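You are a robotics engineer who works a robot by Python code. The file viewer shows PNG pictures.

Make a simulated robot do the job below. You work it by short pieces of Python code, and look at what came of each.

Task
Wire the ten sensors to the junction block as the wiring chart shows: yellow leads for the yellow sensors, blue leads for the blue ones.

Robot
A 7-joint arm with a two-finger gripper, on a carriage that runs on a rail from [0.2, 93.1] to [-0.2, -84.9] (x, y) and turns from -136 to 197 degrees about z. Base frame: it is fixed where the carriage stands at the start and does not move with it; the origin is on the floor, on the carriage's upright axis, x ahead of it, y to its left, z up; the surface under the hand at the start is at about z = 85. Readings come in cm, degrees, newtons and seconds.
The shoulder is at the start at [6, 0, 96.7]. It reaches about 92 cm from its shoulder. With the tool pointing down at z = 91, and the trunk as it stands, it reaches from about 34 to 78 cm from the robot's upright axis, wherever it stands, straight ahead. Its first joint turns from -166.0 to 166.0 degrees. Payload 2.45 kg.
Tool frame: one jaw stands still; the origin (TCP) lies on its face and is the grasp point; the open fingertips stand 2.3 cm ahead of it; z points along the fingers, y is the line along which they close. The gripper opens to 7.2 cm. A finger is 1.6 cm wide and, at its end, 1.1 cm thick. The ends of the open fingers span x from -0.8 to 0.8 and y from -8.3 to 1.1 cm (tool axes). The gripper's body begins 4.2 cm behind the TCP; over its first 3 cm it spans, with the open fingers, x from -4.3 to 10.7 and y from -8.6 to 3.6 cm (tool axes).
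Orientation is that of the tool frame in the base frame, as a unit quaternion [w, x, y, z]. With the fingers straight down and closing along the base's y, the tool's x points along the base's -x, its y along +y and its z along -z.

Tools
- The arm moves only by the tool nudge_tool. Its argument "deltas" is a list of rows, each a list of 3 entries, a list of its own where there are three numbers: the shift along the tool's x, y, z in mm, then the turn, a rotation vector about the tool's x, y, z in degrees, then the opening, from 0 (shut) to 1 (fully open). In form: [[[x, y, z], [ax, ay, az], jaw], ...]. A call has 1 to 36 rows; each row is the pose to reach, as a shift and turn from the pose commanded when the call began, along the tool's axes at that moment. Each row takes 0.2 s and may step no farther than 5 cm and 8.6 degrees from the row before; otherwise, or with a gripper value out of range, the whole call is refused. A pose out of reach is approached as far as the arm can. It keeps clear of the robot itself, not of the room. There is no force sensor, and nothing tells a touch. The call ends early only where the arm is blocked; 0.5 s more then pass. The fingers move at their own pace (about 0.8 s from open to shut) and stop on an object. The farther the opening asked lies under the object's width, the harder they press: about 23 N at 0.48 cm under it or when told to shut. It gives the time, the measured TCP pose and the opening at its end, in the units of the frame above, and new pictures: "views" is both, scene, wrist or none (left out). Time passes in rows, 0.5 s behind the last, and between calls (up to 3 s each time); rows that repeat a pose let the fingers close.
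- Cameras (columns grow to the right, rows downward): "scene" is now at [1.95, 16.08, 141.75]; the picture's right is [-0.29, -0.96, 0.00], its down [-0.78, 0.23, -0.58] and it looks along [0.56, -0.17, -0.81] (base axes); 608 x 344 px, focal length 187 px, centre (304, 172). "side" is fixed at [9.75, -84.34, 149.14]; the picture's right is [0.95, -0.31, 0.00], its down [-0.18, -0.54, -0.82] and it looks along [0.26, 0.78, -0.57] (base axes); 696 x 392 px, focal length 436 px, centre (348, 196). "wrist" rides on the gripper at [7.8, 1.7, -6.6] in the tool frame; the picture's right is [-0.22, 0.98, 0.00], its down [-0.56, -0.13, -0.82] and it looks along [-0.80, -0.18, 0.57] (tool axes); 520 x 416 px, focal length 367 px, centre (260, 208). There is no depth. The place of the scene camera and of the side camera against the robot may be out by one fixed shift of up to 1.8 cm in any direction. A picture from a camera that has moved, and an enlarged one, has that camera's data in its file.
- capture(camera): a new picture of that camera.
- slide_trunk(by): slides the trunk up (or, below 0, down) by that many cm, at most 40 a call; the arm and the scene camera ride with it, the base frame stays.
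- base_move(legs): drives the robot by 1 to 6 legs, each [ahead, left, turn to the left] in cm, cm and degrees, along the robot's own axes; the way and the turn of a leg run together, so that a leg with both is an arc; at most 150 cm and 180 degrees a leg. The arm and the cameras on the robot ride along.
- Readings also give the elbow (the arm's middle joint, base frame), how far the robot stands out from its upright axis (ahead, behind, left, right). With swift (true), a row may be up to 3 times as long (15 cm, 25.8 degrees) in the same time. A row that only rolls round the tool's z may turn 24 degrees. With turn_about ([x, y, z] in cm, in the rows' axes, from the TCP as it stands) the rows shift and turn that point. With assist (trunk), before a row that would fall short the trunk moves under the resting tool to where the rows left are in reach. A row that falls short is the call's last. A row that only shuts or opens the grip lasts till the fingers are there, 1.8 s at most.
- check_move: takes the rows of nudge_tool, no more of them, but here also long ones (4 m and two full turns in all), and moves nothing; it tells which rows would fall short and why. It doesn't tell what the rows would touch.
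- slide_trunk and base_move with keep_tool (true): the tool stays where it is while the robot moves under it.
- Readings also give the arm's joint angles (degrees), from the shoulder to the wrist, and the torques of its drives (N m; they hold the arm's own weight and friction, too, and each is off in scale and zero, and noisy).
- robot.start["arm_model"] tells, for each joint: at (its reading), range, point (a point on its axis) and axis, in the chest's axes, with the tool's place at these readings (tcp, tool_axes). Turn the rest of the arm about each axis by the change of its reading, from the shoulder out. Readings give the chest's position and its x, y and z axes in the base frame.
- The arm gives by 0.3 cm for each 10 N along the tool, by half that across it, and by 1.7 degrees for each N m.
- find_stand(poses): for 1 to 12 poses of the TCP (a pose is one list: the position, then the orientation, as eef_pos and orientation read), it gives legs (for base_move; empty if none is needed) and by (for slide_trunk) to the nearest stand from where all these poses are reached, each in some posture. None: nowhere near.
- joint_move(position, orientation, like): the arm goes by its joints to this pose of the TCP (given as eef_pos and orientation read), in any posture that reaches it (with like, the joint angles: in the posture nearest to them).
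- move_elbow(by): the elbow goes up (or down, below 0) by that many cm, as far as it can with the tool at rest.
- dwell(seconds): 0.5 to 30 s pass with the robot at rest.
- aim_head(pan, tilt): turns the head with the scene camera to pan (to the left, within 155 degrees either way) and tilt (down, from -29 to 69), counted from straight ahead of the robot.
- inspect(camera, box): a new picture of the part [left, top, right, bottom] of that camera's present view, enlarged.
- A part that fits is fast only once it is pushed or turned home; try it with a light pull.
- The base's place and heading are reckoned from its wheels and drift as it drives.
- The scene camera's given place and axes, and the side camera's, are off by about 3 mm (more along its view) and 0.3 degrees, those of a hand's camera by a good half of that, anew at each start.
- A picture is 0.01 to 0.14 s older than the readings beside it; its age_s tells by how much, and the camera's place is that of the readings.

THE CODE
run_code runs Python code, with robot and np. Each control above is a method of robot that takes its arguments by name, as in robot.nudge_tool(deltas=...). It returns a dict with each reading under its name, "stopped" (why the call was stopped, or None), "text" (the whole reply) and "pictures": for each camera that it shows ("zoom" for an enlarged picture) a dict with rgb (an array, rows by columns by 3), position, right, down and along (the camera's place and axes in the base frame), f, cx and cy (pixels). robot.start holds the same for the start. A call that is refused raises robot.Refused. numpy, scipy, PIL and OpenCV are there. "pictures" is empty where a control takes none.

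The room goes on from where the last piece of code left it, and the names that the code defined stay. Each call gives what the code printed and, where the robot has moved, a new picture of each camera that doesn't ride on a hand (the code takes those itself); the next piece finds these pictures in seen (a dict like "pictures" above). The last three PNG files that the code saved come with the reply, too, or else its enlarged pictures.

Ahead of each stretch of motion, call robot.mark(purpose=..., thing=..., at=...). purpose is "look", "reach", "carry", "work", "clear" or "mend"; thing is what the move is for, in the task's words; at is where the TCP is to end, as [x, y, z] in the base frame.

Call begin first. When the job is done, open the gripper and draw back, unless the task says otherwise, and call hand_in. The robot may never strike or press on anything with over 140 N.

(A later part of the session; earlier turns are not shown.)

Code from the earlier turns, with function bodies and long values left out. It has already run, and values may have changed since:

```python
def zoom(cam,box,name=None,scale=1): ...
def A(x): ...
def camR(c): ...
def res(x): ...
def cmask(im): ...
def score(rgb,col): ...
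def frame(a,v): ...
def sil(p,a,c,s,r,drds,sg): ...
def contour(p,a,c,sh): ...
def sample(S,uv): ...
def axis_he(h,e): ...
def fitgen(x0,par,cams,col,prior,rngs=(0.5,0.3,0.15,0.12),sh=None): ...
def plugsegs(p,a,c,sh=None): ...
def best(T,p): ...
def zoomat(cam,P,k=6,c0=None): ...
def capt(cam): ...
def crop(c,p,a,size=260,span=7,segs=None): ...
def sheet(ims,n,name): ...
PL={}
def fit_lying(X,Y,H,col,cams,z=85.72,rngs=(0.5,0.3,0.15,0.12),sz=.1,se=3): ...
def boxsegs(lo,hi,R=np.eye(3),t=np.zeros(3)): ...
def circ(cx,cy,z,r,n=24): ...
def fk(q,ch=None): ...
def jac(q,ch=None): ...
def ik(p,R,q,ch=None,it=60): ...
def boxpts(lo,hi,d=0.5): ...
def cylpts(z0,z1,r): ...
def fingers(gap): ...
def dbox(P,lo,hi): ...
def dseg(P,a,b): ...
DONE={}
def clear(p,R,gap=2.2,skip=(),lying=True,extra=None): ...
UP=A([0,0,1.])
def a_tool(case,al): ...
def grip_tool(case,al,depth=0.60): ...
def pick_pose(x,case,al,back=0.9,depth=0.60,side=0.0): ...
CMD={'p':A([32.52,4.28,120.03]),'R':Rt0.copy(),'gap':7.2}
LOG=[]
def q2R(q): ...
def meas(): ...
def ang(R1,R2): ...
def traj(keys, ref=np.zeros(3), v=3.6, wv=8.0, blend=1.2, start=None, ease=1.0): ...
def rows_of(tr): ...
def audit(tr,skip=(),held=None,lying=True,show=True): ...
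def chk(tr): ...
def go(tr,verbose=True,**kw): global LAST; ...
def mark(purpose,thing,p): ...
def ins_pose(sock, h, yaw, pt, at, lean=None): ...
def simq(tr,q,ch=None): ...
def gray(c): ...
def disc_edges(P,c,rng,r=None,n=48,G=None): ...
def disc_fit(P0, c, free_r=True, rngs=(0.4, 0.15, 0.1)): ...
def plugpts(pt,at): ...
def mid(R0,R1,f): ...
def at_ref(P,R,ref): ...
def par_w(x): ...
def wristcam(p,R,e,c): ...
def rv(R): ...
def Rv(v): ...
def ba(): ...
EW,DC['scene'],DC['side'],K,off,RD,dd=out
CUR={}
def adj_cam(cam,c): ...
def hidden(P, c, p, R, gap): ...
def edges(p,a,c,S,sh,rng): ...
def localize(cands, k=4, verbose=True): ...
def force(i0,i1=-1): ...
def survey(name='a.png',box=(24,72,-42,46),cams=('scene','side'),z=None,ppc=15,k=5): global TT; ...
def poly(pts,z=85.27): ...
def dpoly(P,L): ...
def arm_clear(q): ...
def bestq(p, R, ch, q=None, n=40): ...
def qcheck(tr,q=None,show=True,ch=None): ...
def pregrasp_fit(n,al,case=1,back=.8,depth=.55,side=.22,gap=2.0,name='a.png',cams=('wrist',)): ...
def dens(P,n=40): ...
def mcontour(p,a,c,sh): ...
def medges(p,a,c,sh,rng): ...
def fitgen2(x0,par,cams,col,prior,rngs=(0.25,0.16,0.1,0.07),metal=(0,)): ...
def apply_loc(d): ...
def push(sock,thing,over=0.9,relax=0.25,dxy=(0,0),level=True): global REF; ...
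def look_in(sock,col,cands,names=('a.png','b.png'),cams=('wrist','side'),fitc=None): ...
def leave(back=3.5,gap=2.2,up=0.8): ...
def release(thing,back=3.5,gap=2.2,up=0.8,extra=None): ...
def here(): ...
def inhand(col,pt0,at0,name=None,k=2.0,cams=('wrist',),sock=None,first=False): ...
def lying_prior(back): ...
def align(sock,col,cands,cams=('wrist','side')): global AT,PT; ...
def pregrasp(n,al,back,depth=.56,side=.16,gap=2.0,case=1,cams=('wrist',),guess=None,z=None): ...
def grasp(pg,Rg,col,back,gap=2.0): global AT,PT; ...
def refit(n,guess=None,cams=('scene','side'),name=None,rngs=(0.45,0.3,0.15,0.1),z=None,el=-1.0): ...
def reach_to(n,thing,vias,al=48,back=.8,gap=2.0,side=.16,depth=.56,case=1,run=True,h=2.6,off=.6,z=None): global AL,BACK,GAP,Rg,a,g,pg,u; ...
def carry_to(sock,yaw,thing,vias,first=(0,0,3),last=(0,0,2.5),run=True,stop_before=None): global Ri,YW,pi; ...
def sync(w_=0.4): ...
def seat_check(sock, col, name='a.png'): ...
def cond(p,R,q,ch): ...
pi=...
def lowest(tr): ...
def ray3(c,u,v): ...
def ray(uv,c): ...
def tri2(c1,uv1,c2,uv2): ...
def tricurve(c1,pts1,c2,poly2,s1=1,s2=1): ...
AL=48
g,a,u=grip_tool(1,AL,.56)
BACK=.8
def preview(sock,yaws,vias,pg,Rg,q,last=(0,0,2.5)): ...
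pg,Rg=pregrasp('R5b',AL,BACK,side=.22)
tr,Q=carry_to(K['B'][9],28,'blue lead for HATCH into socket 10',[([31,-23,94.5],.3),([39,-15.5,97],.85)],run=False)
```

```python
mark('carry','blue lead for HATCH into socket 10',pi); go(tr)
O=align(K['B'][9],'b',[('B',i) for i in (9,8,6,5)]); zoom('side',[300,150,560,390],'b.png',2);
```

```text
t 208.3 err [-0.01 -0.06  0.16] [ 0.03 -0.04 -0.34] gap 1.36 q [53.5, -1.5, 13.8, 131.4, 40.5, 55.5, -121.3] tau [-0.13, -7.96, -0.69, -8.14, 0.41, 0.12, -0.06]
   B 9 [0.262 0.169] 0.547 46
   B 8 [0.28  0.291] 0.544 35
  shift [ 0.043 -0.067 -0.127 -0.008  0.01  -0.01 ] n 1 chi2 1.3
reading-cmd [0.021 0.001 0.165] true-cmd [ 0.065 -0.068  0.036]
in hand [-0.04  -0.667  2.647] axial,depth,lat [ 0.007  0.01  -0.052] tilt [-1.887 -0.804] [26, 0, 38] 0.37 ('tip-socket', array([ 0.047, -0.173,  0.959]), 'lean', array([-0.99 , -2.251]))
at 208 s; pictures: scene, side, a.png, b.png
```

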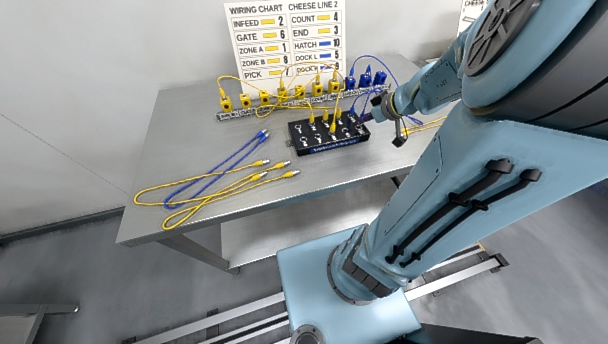

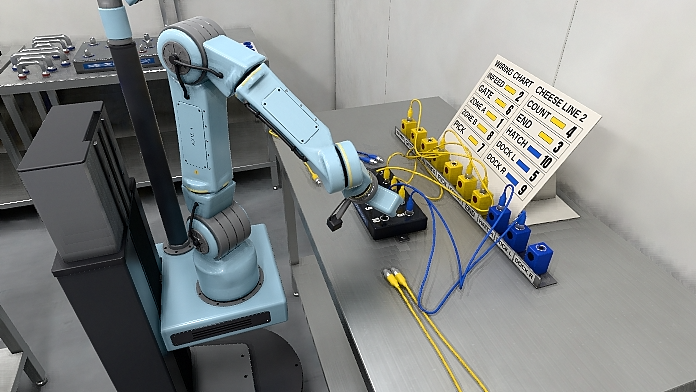

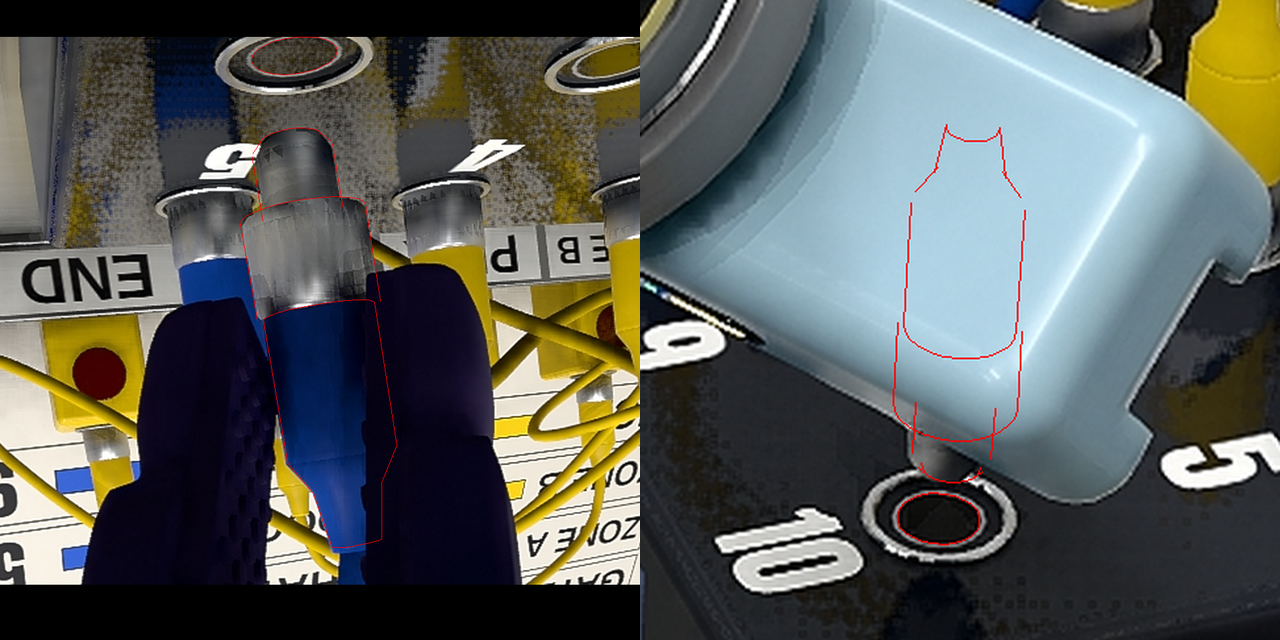

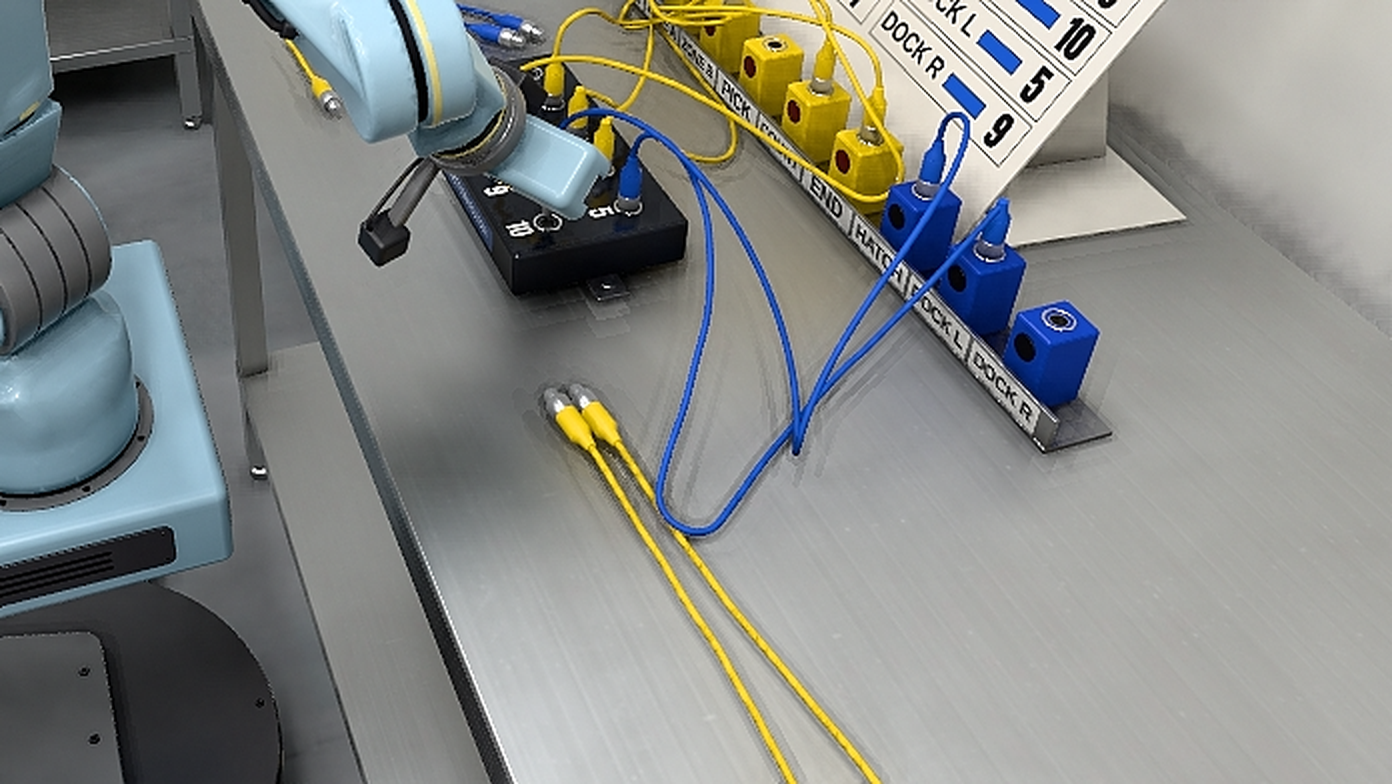

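```python
push(K['B'][9],'blue lead for HATCH into socket 10',level=True,dxy=(0.10,0.02)); seat_check(K['B'][9],'b')
```

```text
seated clearance {'body': (5.09, 'block'), 'cam': (4.55, 'table'), 'wrist': (8.71, 'block'), 'fing': (0.78, 'block')}
t 210.5 err [-0.01 -0.08  0.19] [ 0.14 -0.51 -0.21] gap 1.36 q [53.4, 1.0, 13.0, 134.0, 46.8, 54.5, -128.0] tau [-1.14, -7.8, 0.14, -5.37, -0.12, -0.01, -0.06]
force [ 1.257 -2.003  4.875]
collar above socket (side) 0.0 [0] 0.0 | hand: -0.05
at 211 s; pictures: scene, side, a.png
```

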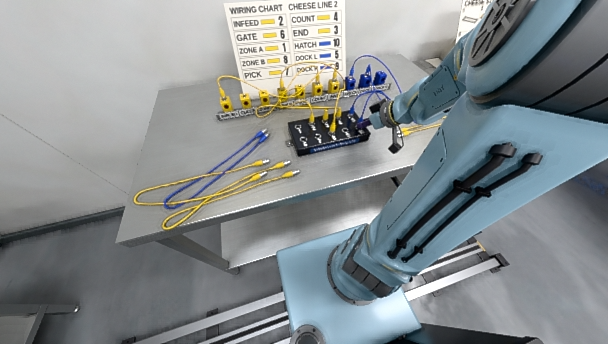

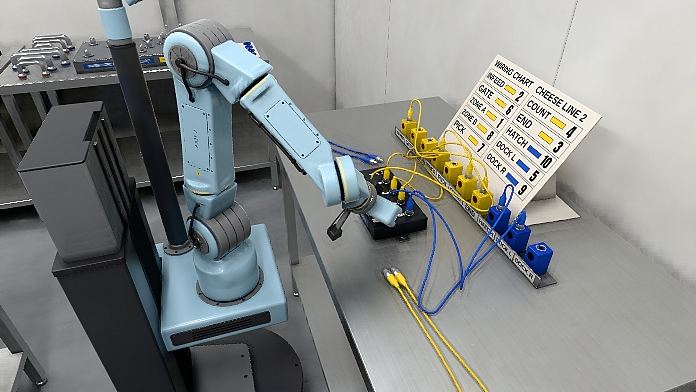

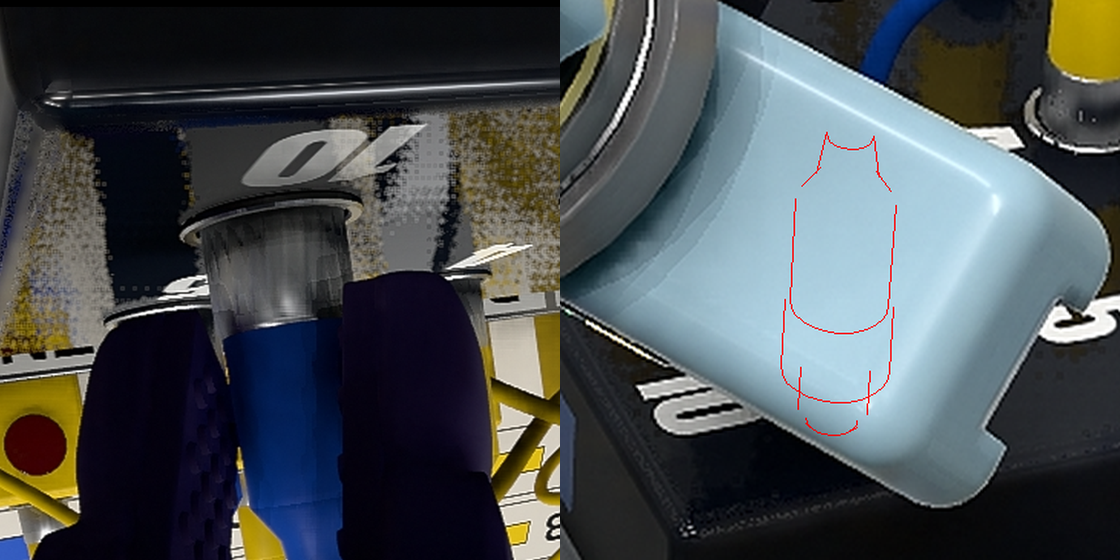

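```python
DONE['10']=K['B'][9]
release('blue lead for HATCH',back=3.5,up=2.0); here(); sync()
survey('s.png',box=(24,66,2,58),cams=('scene',),ppc=24)
ims=sum([refit(n,cams=('scene','side')) for n in ('L3a','L3b')],[]); sheet(ims,4,'a.png')
tr,Q=reach_to('L3b','blue lead for DOCK R, first plug',[([37,-12,101],.1),([39,3,102],.55),([46,15,96],.95)],side=.22,run=False); lowest(tr)
```

```text
t 212.5 err [ 0.03 -0.07  0.06] [ 0.12  0.17 -0.29] gap 2.23 q [55.2, -4.5, 9.9, 130.1, 36.0, 65.0, -123.6] tau [-0.49, -7.1, -0.54, -7.78, 0.67, 0.06, -0.16]
L3a [ 51.678  16.671  85.77  -54.302  -1.   ] [43, 37] 0.12 moved [0.038 0.017 1.11 ]
L3b [ 49.412  15.934  85.77  -46.609  -1.   ] [45, 17] 0.29 moved [0.041 0.029 1.511]
at grasp {'body': (2.21, 'table'), 'cam': (10.22, 'block'), 'wrist': (4.52, 'L4a'), 'fing': (-0.58, 'L3a')}
21 rows, max step [3.1 7.9] {'body': (4.17, 'L4a', 20), 'cam': (9.62, 'table', 0), 'wrist': (6.79, 'L4a', 20), 'fing': (1.36, 'L3b', 20)}
end q [  87.  -37.  105.  118.  -27.   41. -105.] margin [ 77.  47.  42.  17. 129.  92.  48.] dq [6. 4. 9. 3. 7. 5. 2.] ikerr 0.01 min|q6| 41.0 arm clear 13.1 elbow [  8.  26. 116.]
every row is in reach
0  body[ 38. -23.  98.] cam[ 26. -20.  95.] wrist[ 30. -18. 100.] fing[ 40. -17.  94.]
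1  body[ 32. -13. 101.] cam[ 25. -19.  97.] wrist[ 30. -18. 103.] fing[ 37. -12.  97.]
2  body[ 31. -12. 103.] cam[ 25. -19. 101.] wrist[ 29. -16. 106.] fing[ 36. -11.  99.]
3  body[ 31. -11. 104.] cam[ 26. -15. 102.] wrist[ 29. -13. 107.] fing[ 36.  -9. 100.]
4  body[ 31.  -9. 105.] cam[ 27. -13. 103.] wrist[ 29. -11. 108.] fing[ 36.  -8. 100.]
5  body[ 32.  -7. 105.] cam[ 28. -12. 104.] wrist[ 30.  -8. 108.] fing[ 36.  -6. 100.]
6  body[ 32.  -5. 105.] cam[ 29. -11. 105.] wrist[ 30.  -6. 109.] fing[ 36.  -4. 100.]
7  body[ 32.  -3. 106.] cam[ 29.  -9. 106.] wrist[ 30.  -2. 109.] fing[ 37.  -3. 100.]
8  body[ 33.  -1. 106.] cam[ 30.  -7. 107.] wrist[ 31.   1. 109.] fing[ 37.  -1. 101.]
9  body[ 34.   5. 106.] cam[ 31.  -5. 108.] wrist[ 31.   4. 110.] fing[ 37.   3. 101.]
10  body[ 34.   7. 105.] cam[ 33.  -3. 108.] wrist[ 32.   7. 109.] fing[ 38.   4. 100.]
11  body[ 35.   8. 104.] cam[ 35.  -1. 108.] wrist[ 34.  10. 108.] fing[39.  6. 99.]
12  body[ 37.  13. 103.] cam[ 36.   1. 108.] wrist[ 35.  12. 107.] fing[40.  7. 99.]
13  body[ 37.  14. 102.] cam[ 38.   3. 108.] wrist[ 36.  15. 105.] fing[41.  9. 98.]
14  body[ 38.  16. 100.] cam[ 40.   6. 108.] wrist[ 37.  17. 104.] fing[42. 11. 97.]
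15  body[39. 18. 99.] cam[ 40.  15. 107.] wrist[ 38.  19. 102.] fing[43. 12. 96.]
16  body[40. 19. 97.] cam[ 41.  17. 106.] wrist[ 39.  21. 101.] fing[45. 14. 95.]
17  body[41. 20. 95.] cam[ 43.  18. 103.] wrist[40. 22. 98.] fing[46. 14. 92.]
18  body[41. 20. 92.] cam[ 43.  19. 100.] wrist[41. 22. 95.] fing[47. 15. 90.]
19  body[44. 22. 90.] cam[43. 19. 99.] wrist[41. 22. 93.] fing[48. 15. 88.]
20  body[44. 22. 90.] cam[43. 19. 98.] wrist[41. 22. 93.] fing[48. 15. 88.]
at 212 s; pictures: scene, side, s.png, a.png
```

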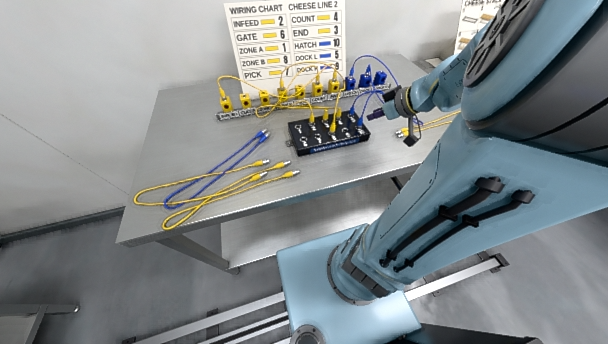

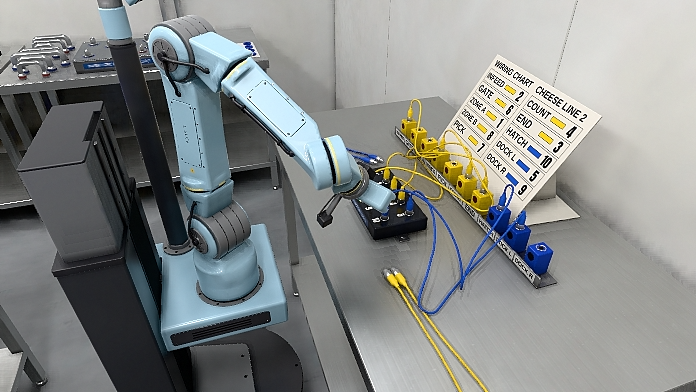

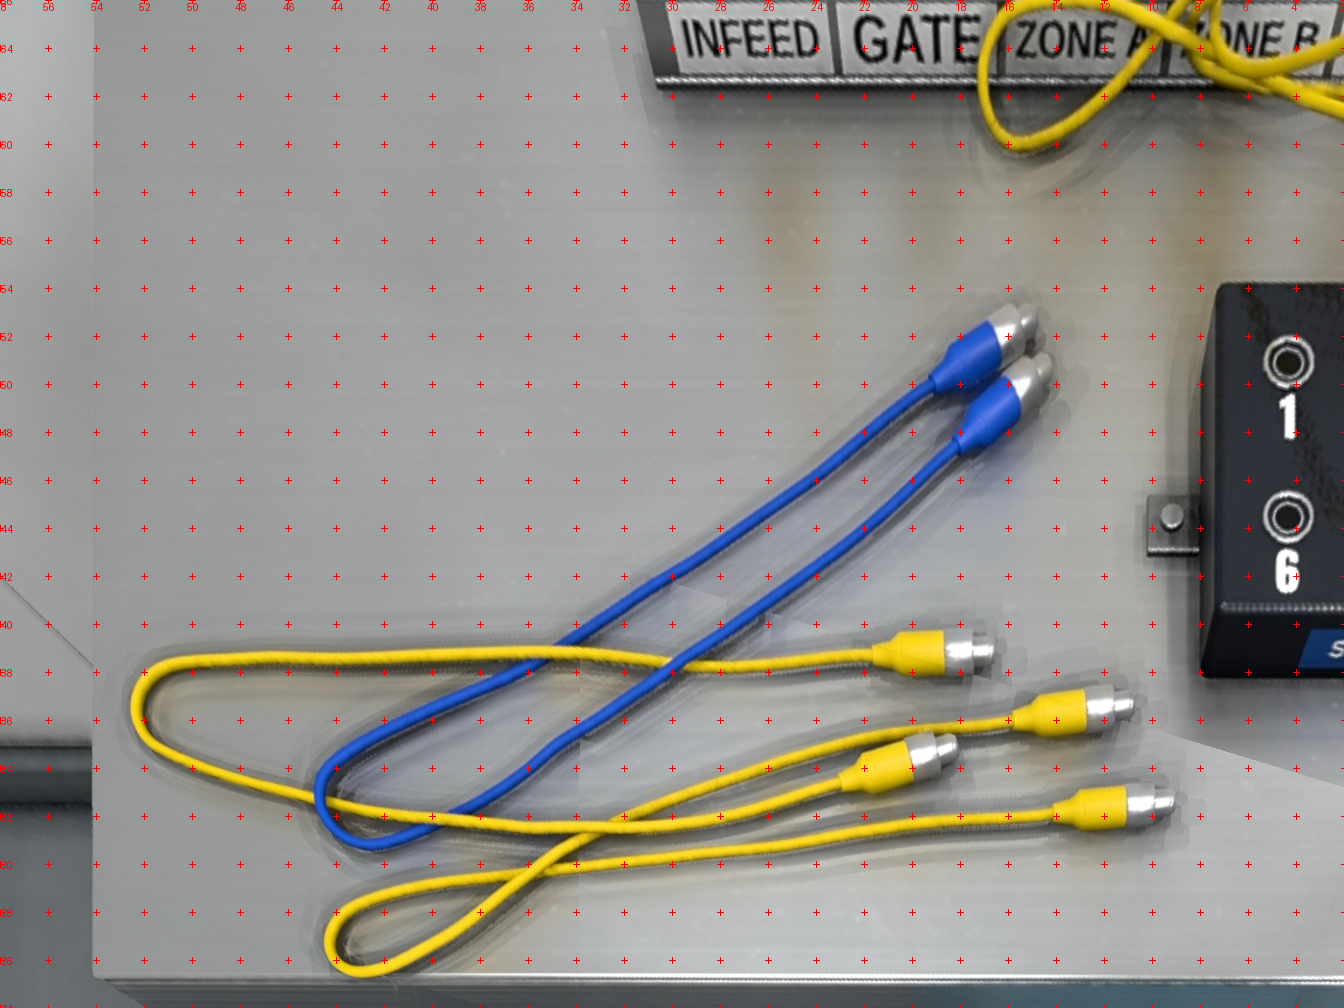

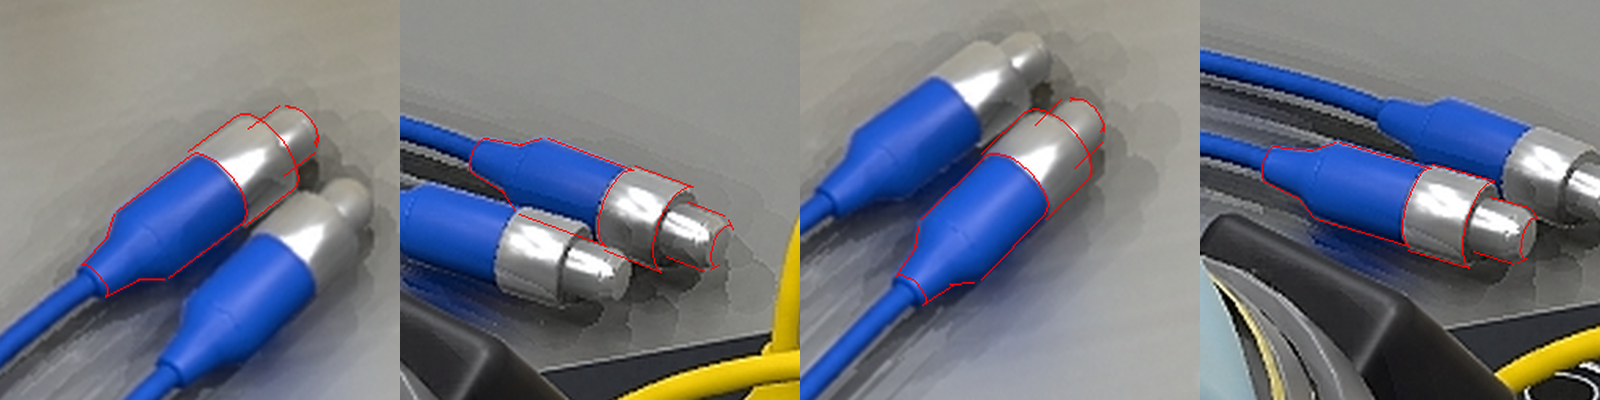

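```python
for vias in ([([39,-13.5,102],.06),([47,-4,104],.35),([51,10,103],.8)],[([39,-13.5,102],.03),([49,-8,105],.2),([54,8,104],.7)],[([39,-13.5,102],.03),([51,-10,105],.1),([56,5,105],.5),([52,15,100],.9)]):
    tr,Q=reach_to('L3b','blue lead for DOCK R, first plug',vias,gap=1.8,side=.25,run=False,off=.2)
    print(Q[::3,:7].round())
for c,r in LOG[:40]: print(r['clock'],A(r['joint angles']).round(),c['p'].round(),A(r['elbow']).round() if 'elbow' in r else '')
```

```text
at grasp {'body': (2.21, 'table'), 'cam': (10.21, 'block'), 'wrist': (4.51, 'L4a'), 'fing': (-0.35, 'L3a')}
22 rows, max step [3.5 7.7] {'body': (4.33, 'L4a', 21), 'cam': (9.62, 'table', 0), 'wrist': (6.89, 'L4a', 21), 'fing': (1.4, 'L3a', 21)}
end q [  2.  25.  53. 118. -99.  93. -74.] margin [109.  74.  89.  17.  65.  71.  49.] dq [ 6.  4.  5.  4. 10.  5.  4.] ikerr 0.01 min|q6| 64.0 arm clear 10.6 elbow [ 25.   2. 120.]
every row is in reach
[[  55.   -5.   10.  130.   35.   66. -123.]
 [  53.  -10.   14.  119.   21.   72. -117.]
 [  48.   -8.   27.  111.    5.   65. -106.]
 [  43.   -5.   41.  107.  -17.   64.  -97.]
 [  37.    1.   53.  103.  -45.   71.  -89.]
 [  23.   10.   58.  103.  -72.   84.  -87.]
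 [   7.   20.   55.  114.  -92.   91.  -79.]
 [   2.   25.   53.  118.  -99.   93.  -74.]]
at grasp {'body': (2.21, 'table'), 'cam': (10.21, 'block'), 'wrist': (4.51, 'L4a'), 'fing': (-0.35, 'L3a')}
22 rows, max step [3.5 7.9] {'body': (4.33, 'L4a', 21), 'cam': (9.6, 'table', 0), 'wrist': (6.89, 'L4a', 21), 'fing': (1.4, 'L3a', 21)}
end q [ -3.  23.  45. 118. -95.  88. -73.] margin [109.  75. 100.  17.  69.  76.  49.] dq [5. 3. 5. 5. 9. 4. 5.] ikerr 0.01 min|q6| 65.0 arm clear 11.1 elbow [ 24.   4. 121.]
every row is in reach
[[  55.   -5.   10.  130.   35.   66. -123.]
 [  53.   -9.   14.  118.   23.   72. -113.]
 [  46.   -2.   28.  105.    5.   66.  -99.]
 [  39.    0.   37.  101.  -18.   66.  -91.]
 [  28.    6.   44.   97.  -45.   73.  -86.]
 [  15.   11.   47.  101.  -68.   80.  -85.]
 [   1.   18.   46.  114.  -88.   86.  -78.]
 [  -3.   23.   45.  118.  -95.   88.  -73.]]
at grasp {'body': (2.21, 'table'), 'cam': (10.21, 'block'), 'wrist': (4.51, 'L4a'), 'fing': (-0.35, 'L3a')}
25 rows, max step [3.5 7.9] {'body': (4.33, 'L4a', 24), 'cam': (9.61, 'table', 0), 'wrist': (6.89, 'L4a', 24), 'fing': (1.4, 'L3a', 24)}
end q [ -7.  21.  40. 118. -93.  85. -73.] margin [109.  75. 106.  17.  71.  76.  49.] dq [5. 3. 4. 5. 9. 4. 6.] ikerr 0.01 min|q6| 64.0 arm clear 11.3 elbow [ 23.   5. 121.]
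every row is in reach
[[  55.   -5.   10.  130.   35.   66. -123.]
 [  53.   -8.   14.  118.   25.   73. -113.]
 [  47.    1.   24.  103.   14.   65.  -96.]
 [  37.    3.   32.   98.   -9.   64.  -87.]
 [  25.    9.   38.   92.  -37.   72.  -81.]
 [  14.   11.   40.   94.  -57.   78.  -84.]
 [   3.   14.   41.   99.  -75.   86.  -88.]
 [  -4.   17.   41.  112.  -87.   86.  -81.]
 [  -7.   21.   40.  118.  -93.   85.  -73.]]
4.2 [ -4.  40.  10.  88. -36.  69. 116.] [61.  8. 91.] [ 35.   3. 125.]
5.9 [ -4.  43.  10.  89. -36.  65. 118.] [61.  8. 88.] [ 36.   3. 124.]
9.9 [ 76.  79.  83. 108.  32.  -1.  67.] [ 64. -16.  96.] [ 19. -38. 104.]
11.7 [ 76.  82.  83. 108.  31.  -2.  65.] [ 65. -16.  94.] [ 20. -38. 102.]
13.7 [ 76.  83.  83. 108.  31.  -2.  65.] [ 65. -16.  93.] [ 20. -38. 101.]
14.2 [ 76.  84.  83. 108.  30.  -2.  65.] [ 65. -16.  93.] [ 19. -38. 101.]
15.2 [ 76.  82.  83. 108.  31.  -2.  65.] [ 65. -16.  94.] [ 20. -38. 102.]
15.9 [ 76.  82.  83. 108.  31.  -2.  65.] [ 65. -16.  94.] [ 20. -38. 102.]
17.4 [ 76.  82.  82. 108.  31.  -2.  65.] [ 65. -16.  94.] [ 20. -38. 102.]
18.2 [ 76.  82.  83. 108.  31.  -2.  65.] [ 65. -16.  94.] [ 20. -38. 102.]
24.7 [-18.  68.  42.  48. -70. 144. -19.] [53. 34. 90.] [ 42.  14. 109.]
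26.7 [-18.  71.  41.  48. -70. 142. -20.] [53. 34. 87.] [ 42.  14. 107.]
29.9 [-22.  35.  47.  68. -74. 114.  37.] [ 46.  38. 113.] [ 29.  12. 129.]
34.9 [ 31.   4.  44. 121. -72.  39.  75.] [ 51.   0. 109.] [ 12.  -1. 137.]
38.2 [ 36.  -2.  41. 134. -78.  27.  88.] [46. -3. 93.] [  9.   1. 125.]
41.7 [ 35.   1.  42. 136. -89.  29.  99.] [46. -3. 91.] [ 10.   0. 125.]
43.4 [ 33.  -7.  39. 135. -66.  27.  78.] [44. -1. 95.] [  5.   3. 126.]
48.3 [ -14.   40.   32.   85. -101.  117.  -85.] [57. 18. 90.] [ 33.   9. 114.]
49.7 [ -14.   41.   33.   87. -101.  115.  -81.] [57. 18. 88.] [ 34.   9. 113.]
51.1 [ -14.   42.   33.   88. -100.  114.  -80.] [57. 18. 87.] [ 34.   9. 113.]
55.8 [ 34.  22.  44.  83. -54.  57.  24.] [ 66.  -6. 106.] [ 22.  -8. 121.]
57.5 [ 33.  24.  40.  97. -60.  41.  41.] [65. -6. 96.] [ 23.  -8. 121.]
59.8 [ 32.  25.  39. 100. -63.  38.  47.] [65. -6. 94.] [ 24.  -8. 120.]
62.2 [ 36.  19.  44.  97. -55.  45.  36.] [ 62.  -5. 100.] [ 20.  -7. 122.]
68.0 [  -4.   34.   44.  102. -106.   84.  -85.] [58. 21. 90.] [ 30.   4. 117.]
69.9 [  -6.   37.   44.  102. -109.   86.  -83.] [59. 21. 87.] [ 32.   5. 115.]
75.7 [ 51.   6.  60. 109. -57.  51.  51.] [ 53.  -4. 102.] [ 12.  -3. 125.]
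77.6 [ 59.  -1.  57. 130. -55.  28.  63.] [47. -7. 94.] [  9.   1. 125.]
80.0 [ 57.   2.  57. 132. -69.  29.  76.] [47. -7. 92.] [ 11.  -1. 125.]
82.1 [ 57.  -8.  53. 129. -39.  28.  48.] [45. -6. 96.] [  7.   4. 125.]
85.5 [ 61.  23.  18. 110.  -9. 105.   1.] [ 36. -20.  90.] [ 16. -16. 121.]
87.2 [ 60.  25.  17. 112.  -6.  99.   1.] [ 36. -20.  87.] [ 17. -17. 120.]
91.6 [ 76.  -6.  86. 130. -56.  31.  72.] [46.  2. 94.] [  9.   5. 125.]
93.9 [ 91. -10.  99. 132. -54.  25.  75.] [47.  2. 92.] [ 10.   8. 124.]
96.0 [ 54. -10.  66. 129. -47.  35.  63.] [45.  3. 96.] [  6.   6. 125.]
99.6 [ 49.  20.  -1. 114. -10. 107. -11.] [ 33. -20.  90.] [ 17. -13. 122.]
101.3 [ 49.  21.  -2. 116.  -8. 103. -11.] [ 32. -20.  87.] [ 18. -14. 121.]
107.8 [-27.  28.  29.  71. -76.  80.  51.] [ 57.  36. 106.] [ 25.  12. 119.]
110.0 [-14.  31.  29.  84. -75.  58.  62.] [64. 27. 96.] [ 29.   7. 118.]
112.3 [-15.  32.  28.  85. -77.  56.  65.] [64. 27. 94.] [ 29.   8. 117.]
at 212 s; pictures: scene, side
```

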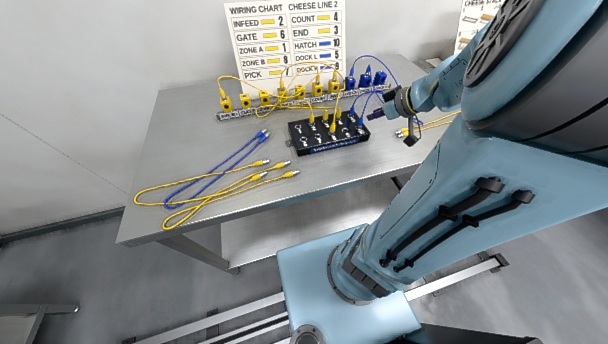

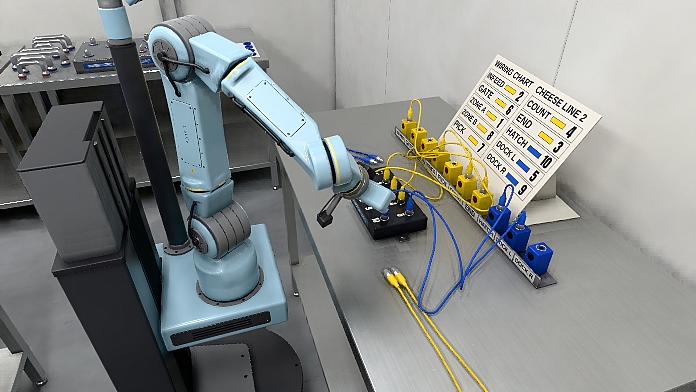

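```python
tr,Q=reach_to('L3b','blue lead for DOCK R, first plug',[([39,-13.5,102],.03),([49,-8,104.5],.2),([53.5,8,103.5],.7)],gap=1.8,side=.25,run=False,off=.2)
preview(K['B'][8],(20,30,45),[([48,11,97],.15),([45,1,102],.55),([41.5,-7.5,100.5],.92)],pg,Rg,Q[-1,:7])
mark('reach','blue lead for DOCK R, first plug',pg); go(tr)
pg,Rg=pregrasp('L3b',AL,BACK,side=.25,gap=1.8); refit('L3a',cams=('wrist',));
```

```text
at grasp {'body': (2.21, 'table'), 'cam': (10.21, 'block'), 'wrist': (4.51, 'L4a'), 'fing': (-0.35, 'L3a')}
22 rows, max step [3.5 7.9] {'body': (4.33, 'L4a', 21), 'cam': (9.6, 'table', 0), 'wrist': (6.89, 'L4a', 21), 'fing': (1.4, 'L3a', 21)}
end q [ -3.  23.  45. 118. -95.  88. -73.] margin [109.  75.  99.  17.  69.  76.  49.] dq [5. 3. 5. 5. 9. 4. 5.] ikerr 0.01 min|q6| 64.0 arm clear 11.1 elbow [ 24.   4. 121.]
every row is in reach
yaw 20 23 {'body': (3.11, '10'), 'cam': (4.72, 'table'), 'wrist': (7.32, '10'), 'fing': (0.83, 'block')}
end q [  31.   -7.    2.  138.   51.   42. -108.] margin [131.  71.  97.   9.  67.  76.  64.] dq [6. 5. 4. 4. 9. 5. 5.] ikerr 0.0 min|q6| 42.0 arm clear 10.5 elbow [  5.   1. 125.]
yaw 30 23 {'body': (2.63, '10'), 'cam': (4.72, 'table'), 'wrist': (6.78, '10'), 'fing': (0.63, '10')}
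end q [  37.   -4.    4.  135.   45.   52. -119.] margin [126.  73.  97.  12.  67.  76.  53.] dq [6. 5. 4. 4. 9. 5. 5.] ikerr 0.0 min|q6| 52.0 arm clear 10.5 elbow [  7.  -0. 125.]
yaw 45 22 {'body': (1.99, '10'), 'cam': (4.72, 'table'), 'wrist': (6.05, '10'), 'fing': (-0.08, '10')}
end q [  44.    0.    9.  130.   36.   65. -132.] margin [120.  76.  97.  17.  67.  76.  40.] dq [ 7.  5.  4.  4. 11.  5.  5.] ikerr 0.0 min|q6| 63.0 arm clear 10.5 elbow [  9.  -2. 125.]
t 217.3 err [-0.15 -0.16 -0.02] [0.25 0.12 0.13] gap 1.8 q [-2.5, 22.6, 46.1, 117.9, -94.8, 87.8, -73.2] tau [-0.28, -14.38, 2.03, -6.64, -0.73, -0.02, 0.13]
reading-cmd [-0.129 -0.161  0.036]
L3b [ 49.301  15.972  85.77  -47.975  -1.   ] [33, 33] 0.36 moved [-0.111  0.038 -1.365]
to go [ 0.182  0.385 -2.636] turn 1.4 {'body': (2.21, 'table'), 'cam': (10.27, 'block'), 'wrist': (4.58, 'L4a'), 'fing': (-0.3, 'L3a')}
L3a [ 51.548  16.707  85.77  -55.459  -1.   ] [10, 36] 0.37 moved [-0.13   0.037 -1.157]
at 217 s; pictures: scene, side, a.png
```

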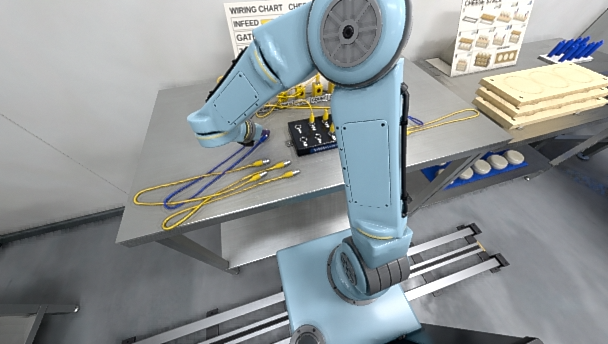

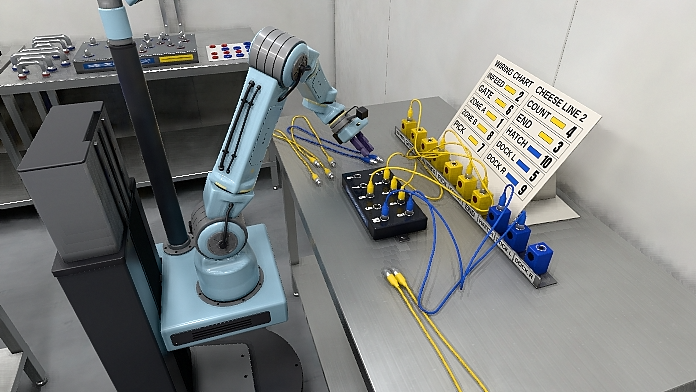

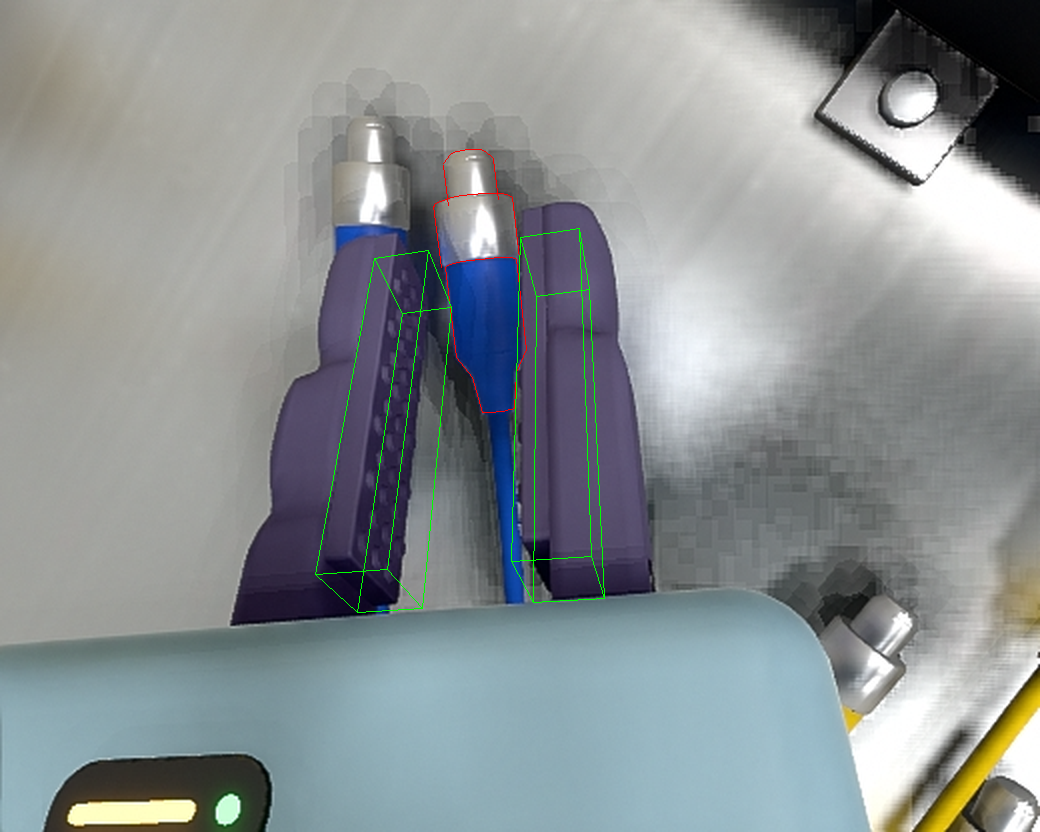

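```python
pg=pg+Rg[:,1]*.05
go(traj([(pg+UP*1.3,Rg,1.8,1.3),(pg,Rg,1.8,.5)],blend=.5)+[(pg,Rg,1.8),(pg,Rg,0)]); here(); print('reading-cmd',CUR['p']-CMD['p'])
PT,AT=inhand('b',*lying_prior(BACK),'a.png'); sync(); PL.pop('L3b')
tr,Q=carry_to(K['B'][8],25,'blue lead for DOCK R into socket 9',[([46.5,12,96],.15),([42,3,101.5],.55),([40.5,-6.5,101.5],.92)],last=(0,0,3.5),run=False); lowest(tr)
```

```text
t 219.0 err [-0.06 -0.08 -0.11] [ 0.1  -0.07  0.12] gap 1.35 q [-3.9, 26.6, 45.7, 119.0, -97.7, 89.1, -68.2] tau [-0.07, -16.0, 2.37, -6.31, -0.59, 0.11, 0.08]
reading-cmd [ 0.035 -0.163 -0.138]
in hand [ 0.152 -0.694  2.496] axial,depth,lat [ 0.032  0.136 -0.079] tilt [-1.85  -0.089] [19, 36] 0.45 
seated {'body': (2.88, '10'), 'cam': (4.66, 'table'), 'wrist': (7.06, '10'), 'fing': (0.81, '10')}
22 rows, max step [3.4 7.9] {'body': (3.75, 'L4a', 0), 'cam': (6.51, 'table', 21), 'wrist': (6.15, 'L4a', 0), 'fing': (0.8, 'L3a', 0), 'plug': (0.8, 'block', 21)}
end q [  30.   -6.   -1.  137.   49.   46. -114.] margin [133.  69.  94.  10.  67.  74.  58.] dq [ 7.  6.  5.  3. 10.  6.  5.] ikerr 0.0 min|q6| 46.0 arm clear 10.5 elbow [  6.   0. 125.]
every row is in reach
0  body[44. 22. 87.] cam[44. 19. 96.] wrist[41. 23. 90.] fing[48. 16. 85.]
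1  body[42. 20. 89.] cam[44. 19. 98.] wrist[41. 23. 92.] fing[47. 15. 87.]
2  body[42. 20. 92.] cam[ 43.  18. 100.] wrist[41. 22. 95.] fing[47. 14. 89.]
3  body[41. 18. 95.] cam[ 43.  16. 103.] wrist[41. 20. 98.] fing[46. 13. 92.]
4  body[41. 17. 98.] cam[ 43.   7. 106.] wrist[ 40.  18. 101.] fing[45. 11. 95.]
5  body[40. 16. 99.] cam[ 41.   5. 106.] wrist[ 39.  16. 103.] fing[44. 10. 96.]
6  body[ 40.  15. 101.] cam[ 40.   3. 106.] wrist[ 38.  14. 104.] fing[44.  9. 97.]
7  body[ 40.  13. 102.] cam[ 38.   2. 107.] wrist[ 38.  12. 105.] fing[43.  8. 97.]
8  body[ 39.  10. 103.] cam[ 37.  -0. 107.] wrist[ 37.  10. 107.] fing[42.  7. 98.]
9  body[ 38.   8. 104.] cam[ 36.  -2. 106.] wrist[ 36.   8. 108.] fing[42.  6. 99.]
10  body[ 38.   7. 105.] cam[ 34.  -3. 106.] wrist[ 35.   6. 108.] fing[ 41.   5. 100.]
11  body[ 36.   2. 106.] cam[ 33.  -4. 106.] wrist[ 34.   4. 109.] fing[ 40.   2. 100.]
12  body[ 36.   0. 105.] cam[ 32.  -5. 105.] wrist[ 34.   1. 109.] fing[ 40.   1. 100.]
13  body[ 35.  -1. 105.] cam[ 31.  -6. 104.] wrist[ 33.  -2. 109.] fing[ 40.  -1. 100.]
14  body[ 35.  -3. 105.] cam[ 30.  -7. 104.] wrist[ 33.  -4. 108.] fing[ 39.  -2. 100.]
15  body[ 34.  -4. 105.] cam[ 30.  -8. 103.] wrist[ 32.  -6. 108.] fing[ 39.  -3. 100.]
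16  body[ 34.  -5. 105.] cam[ 29.  -9. 102.] wrist[ 32.  -8. 107.] fing[ 39.  -4. 100.]
17  body[ 34.  -6. 104.] cam[ 28. -13. 101.] wrist[ 32. -10. 106.] fing[39. -6. 99.]
18  body[ 34.  -7. 101.] cam[ 28. -13.  98.] wrist[ 32. -11. 103.] fing[40. -7. 97.]
19  body[35. -8. 99.] cam[ 28. -13.  95.] wrist[ 32. -12. 101.] fing[40. -7. 95.]
20  body[ 39. -18.  97.] cam[ 28. -13.  93.] wrist[ 33. -12.  99.] fing[ 42. -11.  93.]
21  body[ 39. -18.  96.] cam[ 28. -13.  92.] wrist[ 33. -12.  98.] fing[ 42. -11.  92.]
22  body[ 39. -18.  95.] cam[ 28. -13.  92.] wrist[ 33. -12.  97.] fing[ 42. -11.  91.]
at 219 s; pictures: scene, side, a.png
```

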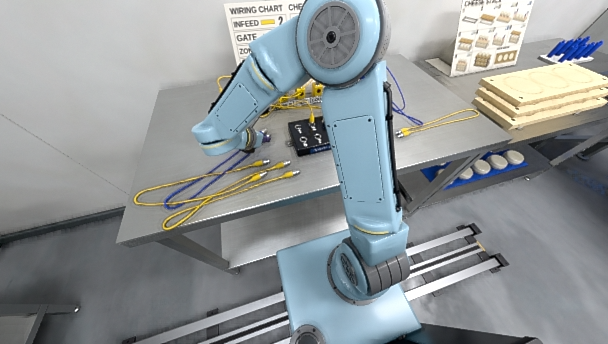

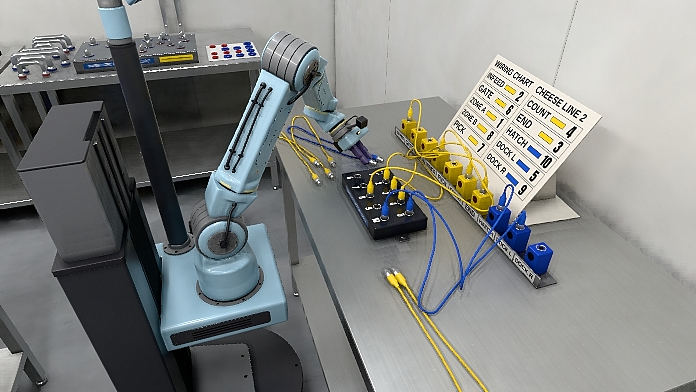

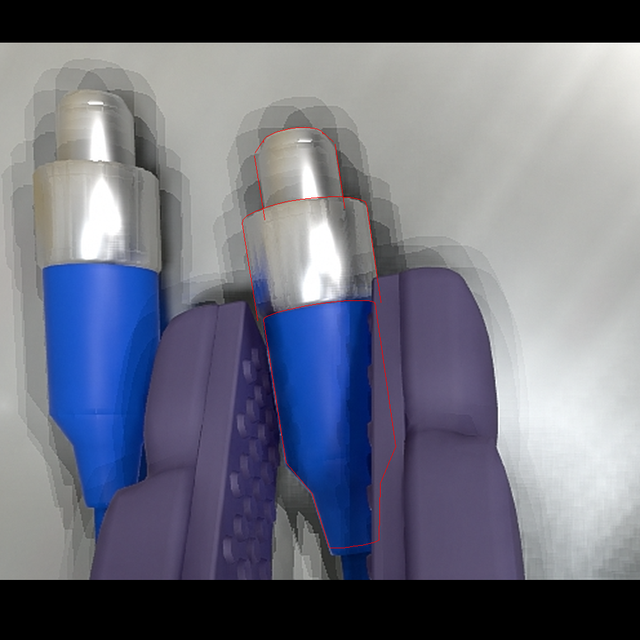

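```python
tr,Q=carry_to(K['B'][8],25,'blue lead for DOCK R into socket 9',[([46,12,95],.15),([40.5,3,99],.55),([39.5,-6.5,99.5],.92)],last=(0,0,3.0),run=True)
O=align(K['B'][8],'b',[('B',i) for i in (8,6,5,0)]); survey('s.png',box=(24,66,-14,58),cams=('scene',),ppc=19); zoom('side',[270,100,450,260],'b.png',2);
```

```text
seated {'body': (2.88, '10'), 'cam': (4.66, 'table'), 'wrist': (7.06, '10'), 'fing': (0.81, '10')}
22 rows, max step [3.1 7.7] {'body': (3.7, 'L4a', 0), 'cam': (6.51, 'table', 21), 'wrist': (6.08, 'L4a', 0), 'fing': (0.74, 'L3a', 0), 'plug': (0.8, 'block', 21)}
end q [  26.   -6.   -5.  137.   48.   46. -113.] margin [136.  68.  94.  10.  67.  74.  59.] dq [ 7.  6.  6.  2. 10.  6.  5.] ikerr 0.0 min|q6| 46.0 arm clear 10.5 elbow [  6.  -0. 125.]
every row is in reach
t 224.0 err [-0.03  0.09  0.06] [-0.08 -0.18  0.1 ] gap 1.35 q [22.7, -6.1, -7.9, 137.1, 48.6, 45.3, -113.3] tau [0.08, -7.19, -0.81, -7.67, 0.43, 0.1, -0.14]
   B 8 [0.187 0.009] 0.539 39
   B 6 [0.244 0.175] 0.541 48
   B 0 [0.316 0.218] 0.533 35
  shift [-0.033  0.025 -0.056 -0.083  0.009  0.043] n 2 chi2 1.4
reading-cmd [0.036 0.094 0.057] true-cmd [ 0.001  0.127 -0.004]
in hand [ 0.15  -0.677  2.488] axial,depth,lat [-0.007 -0.004 -0.062] tilt [-0.522 -0.354] [19, 0, 36] 0.5 ('tip-socket', array([-0.019,  0.119,  0.935]), 'lean', array([-0.299, -0.585]))
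at 224 s; pictures: scene, side, a.png, s.png, b.png
```

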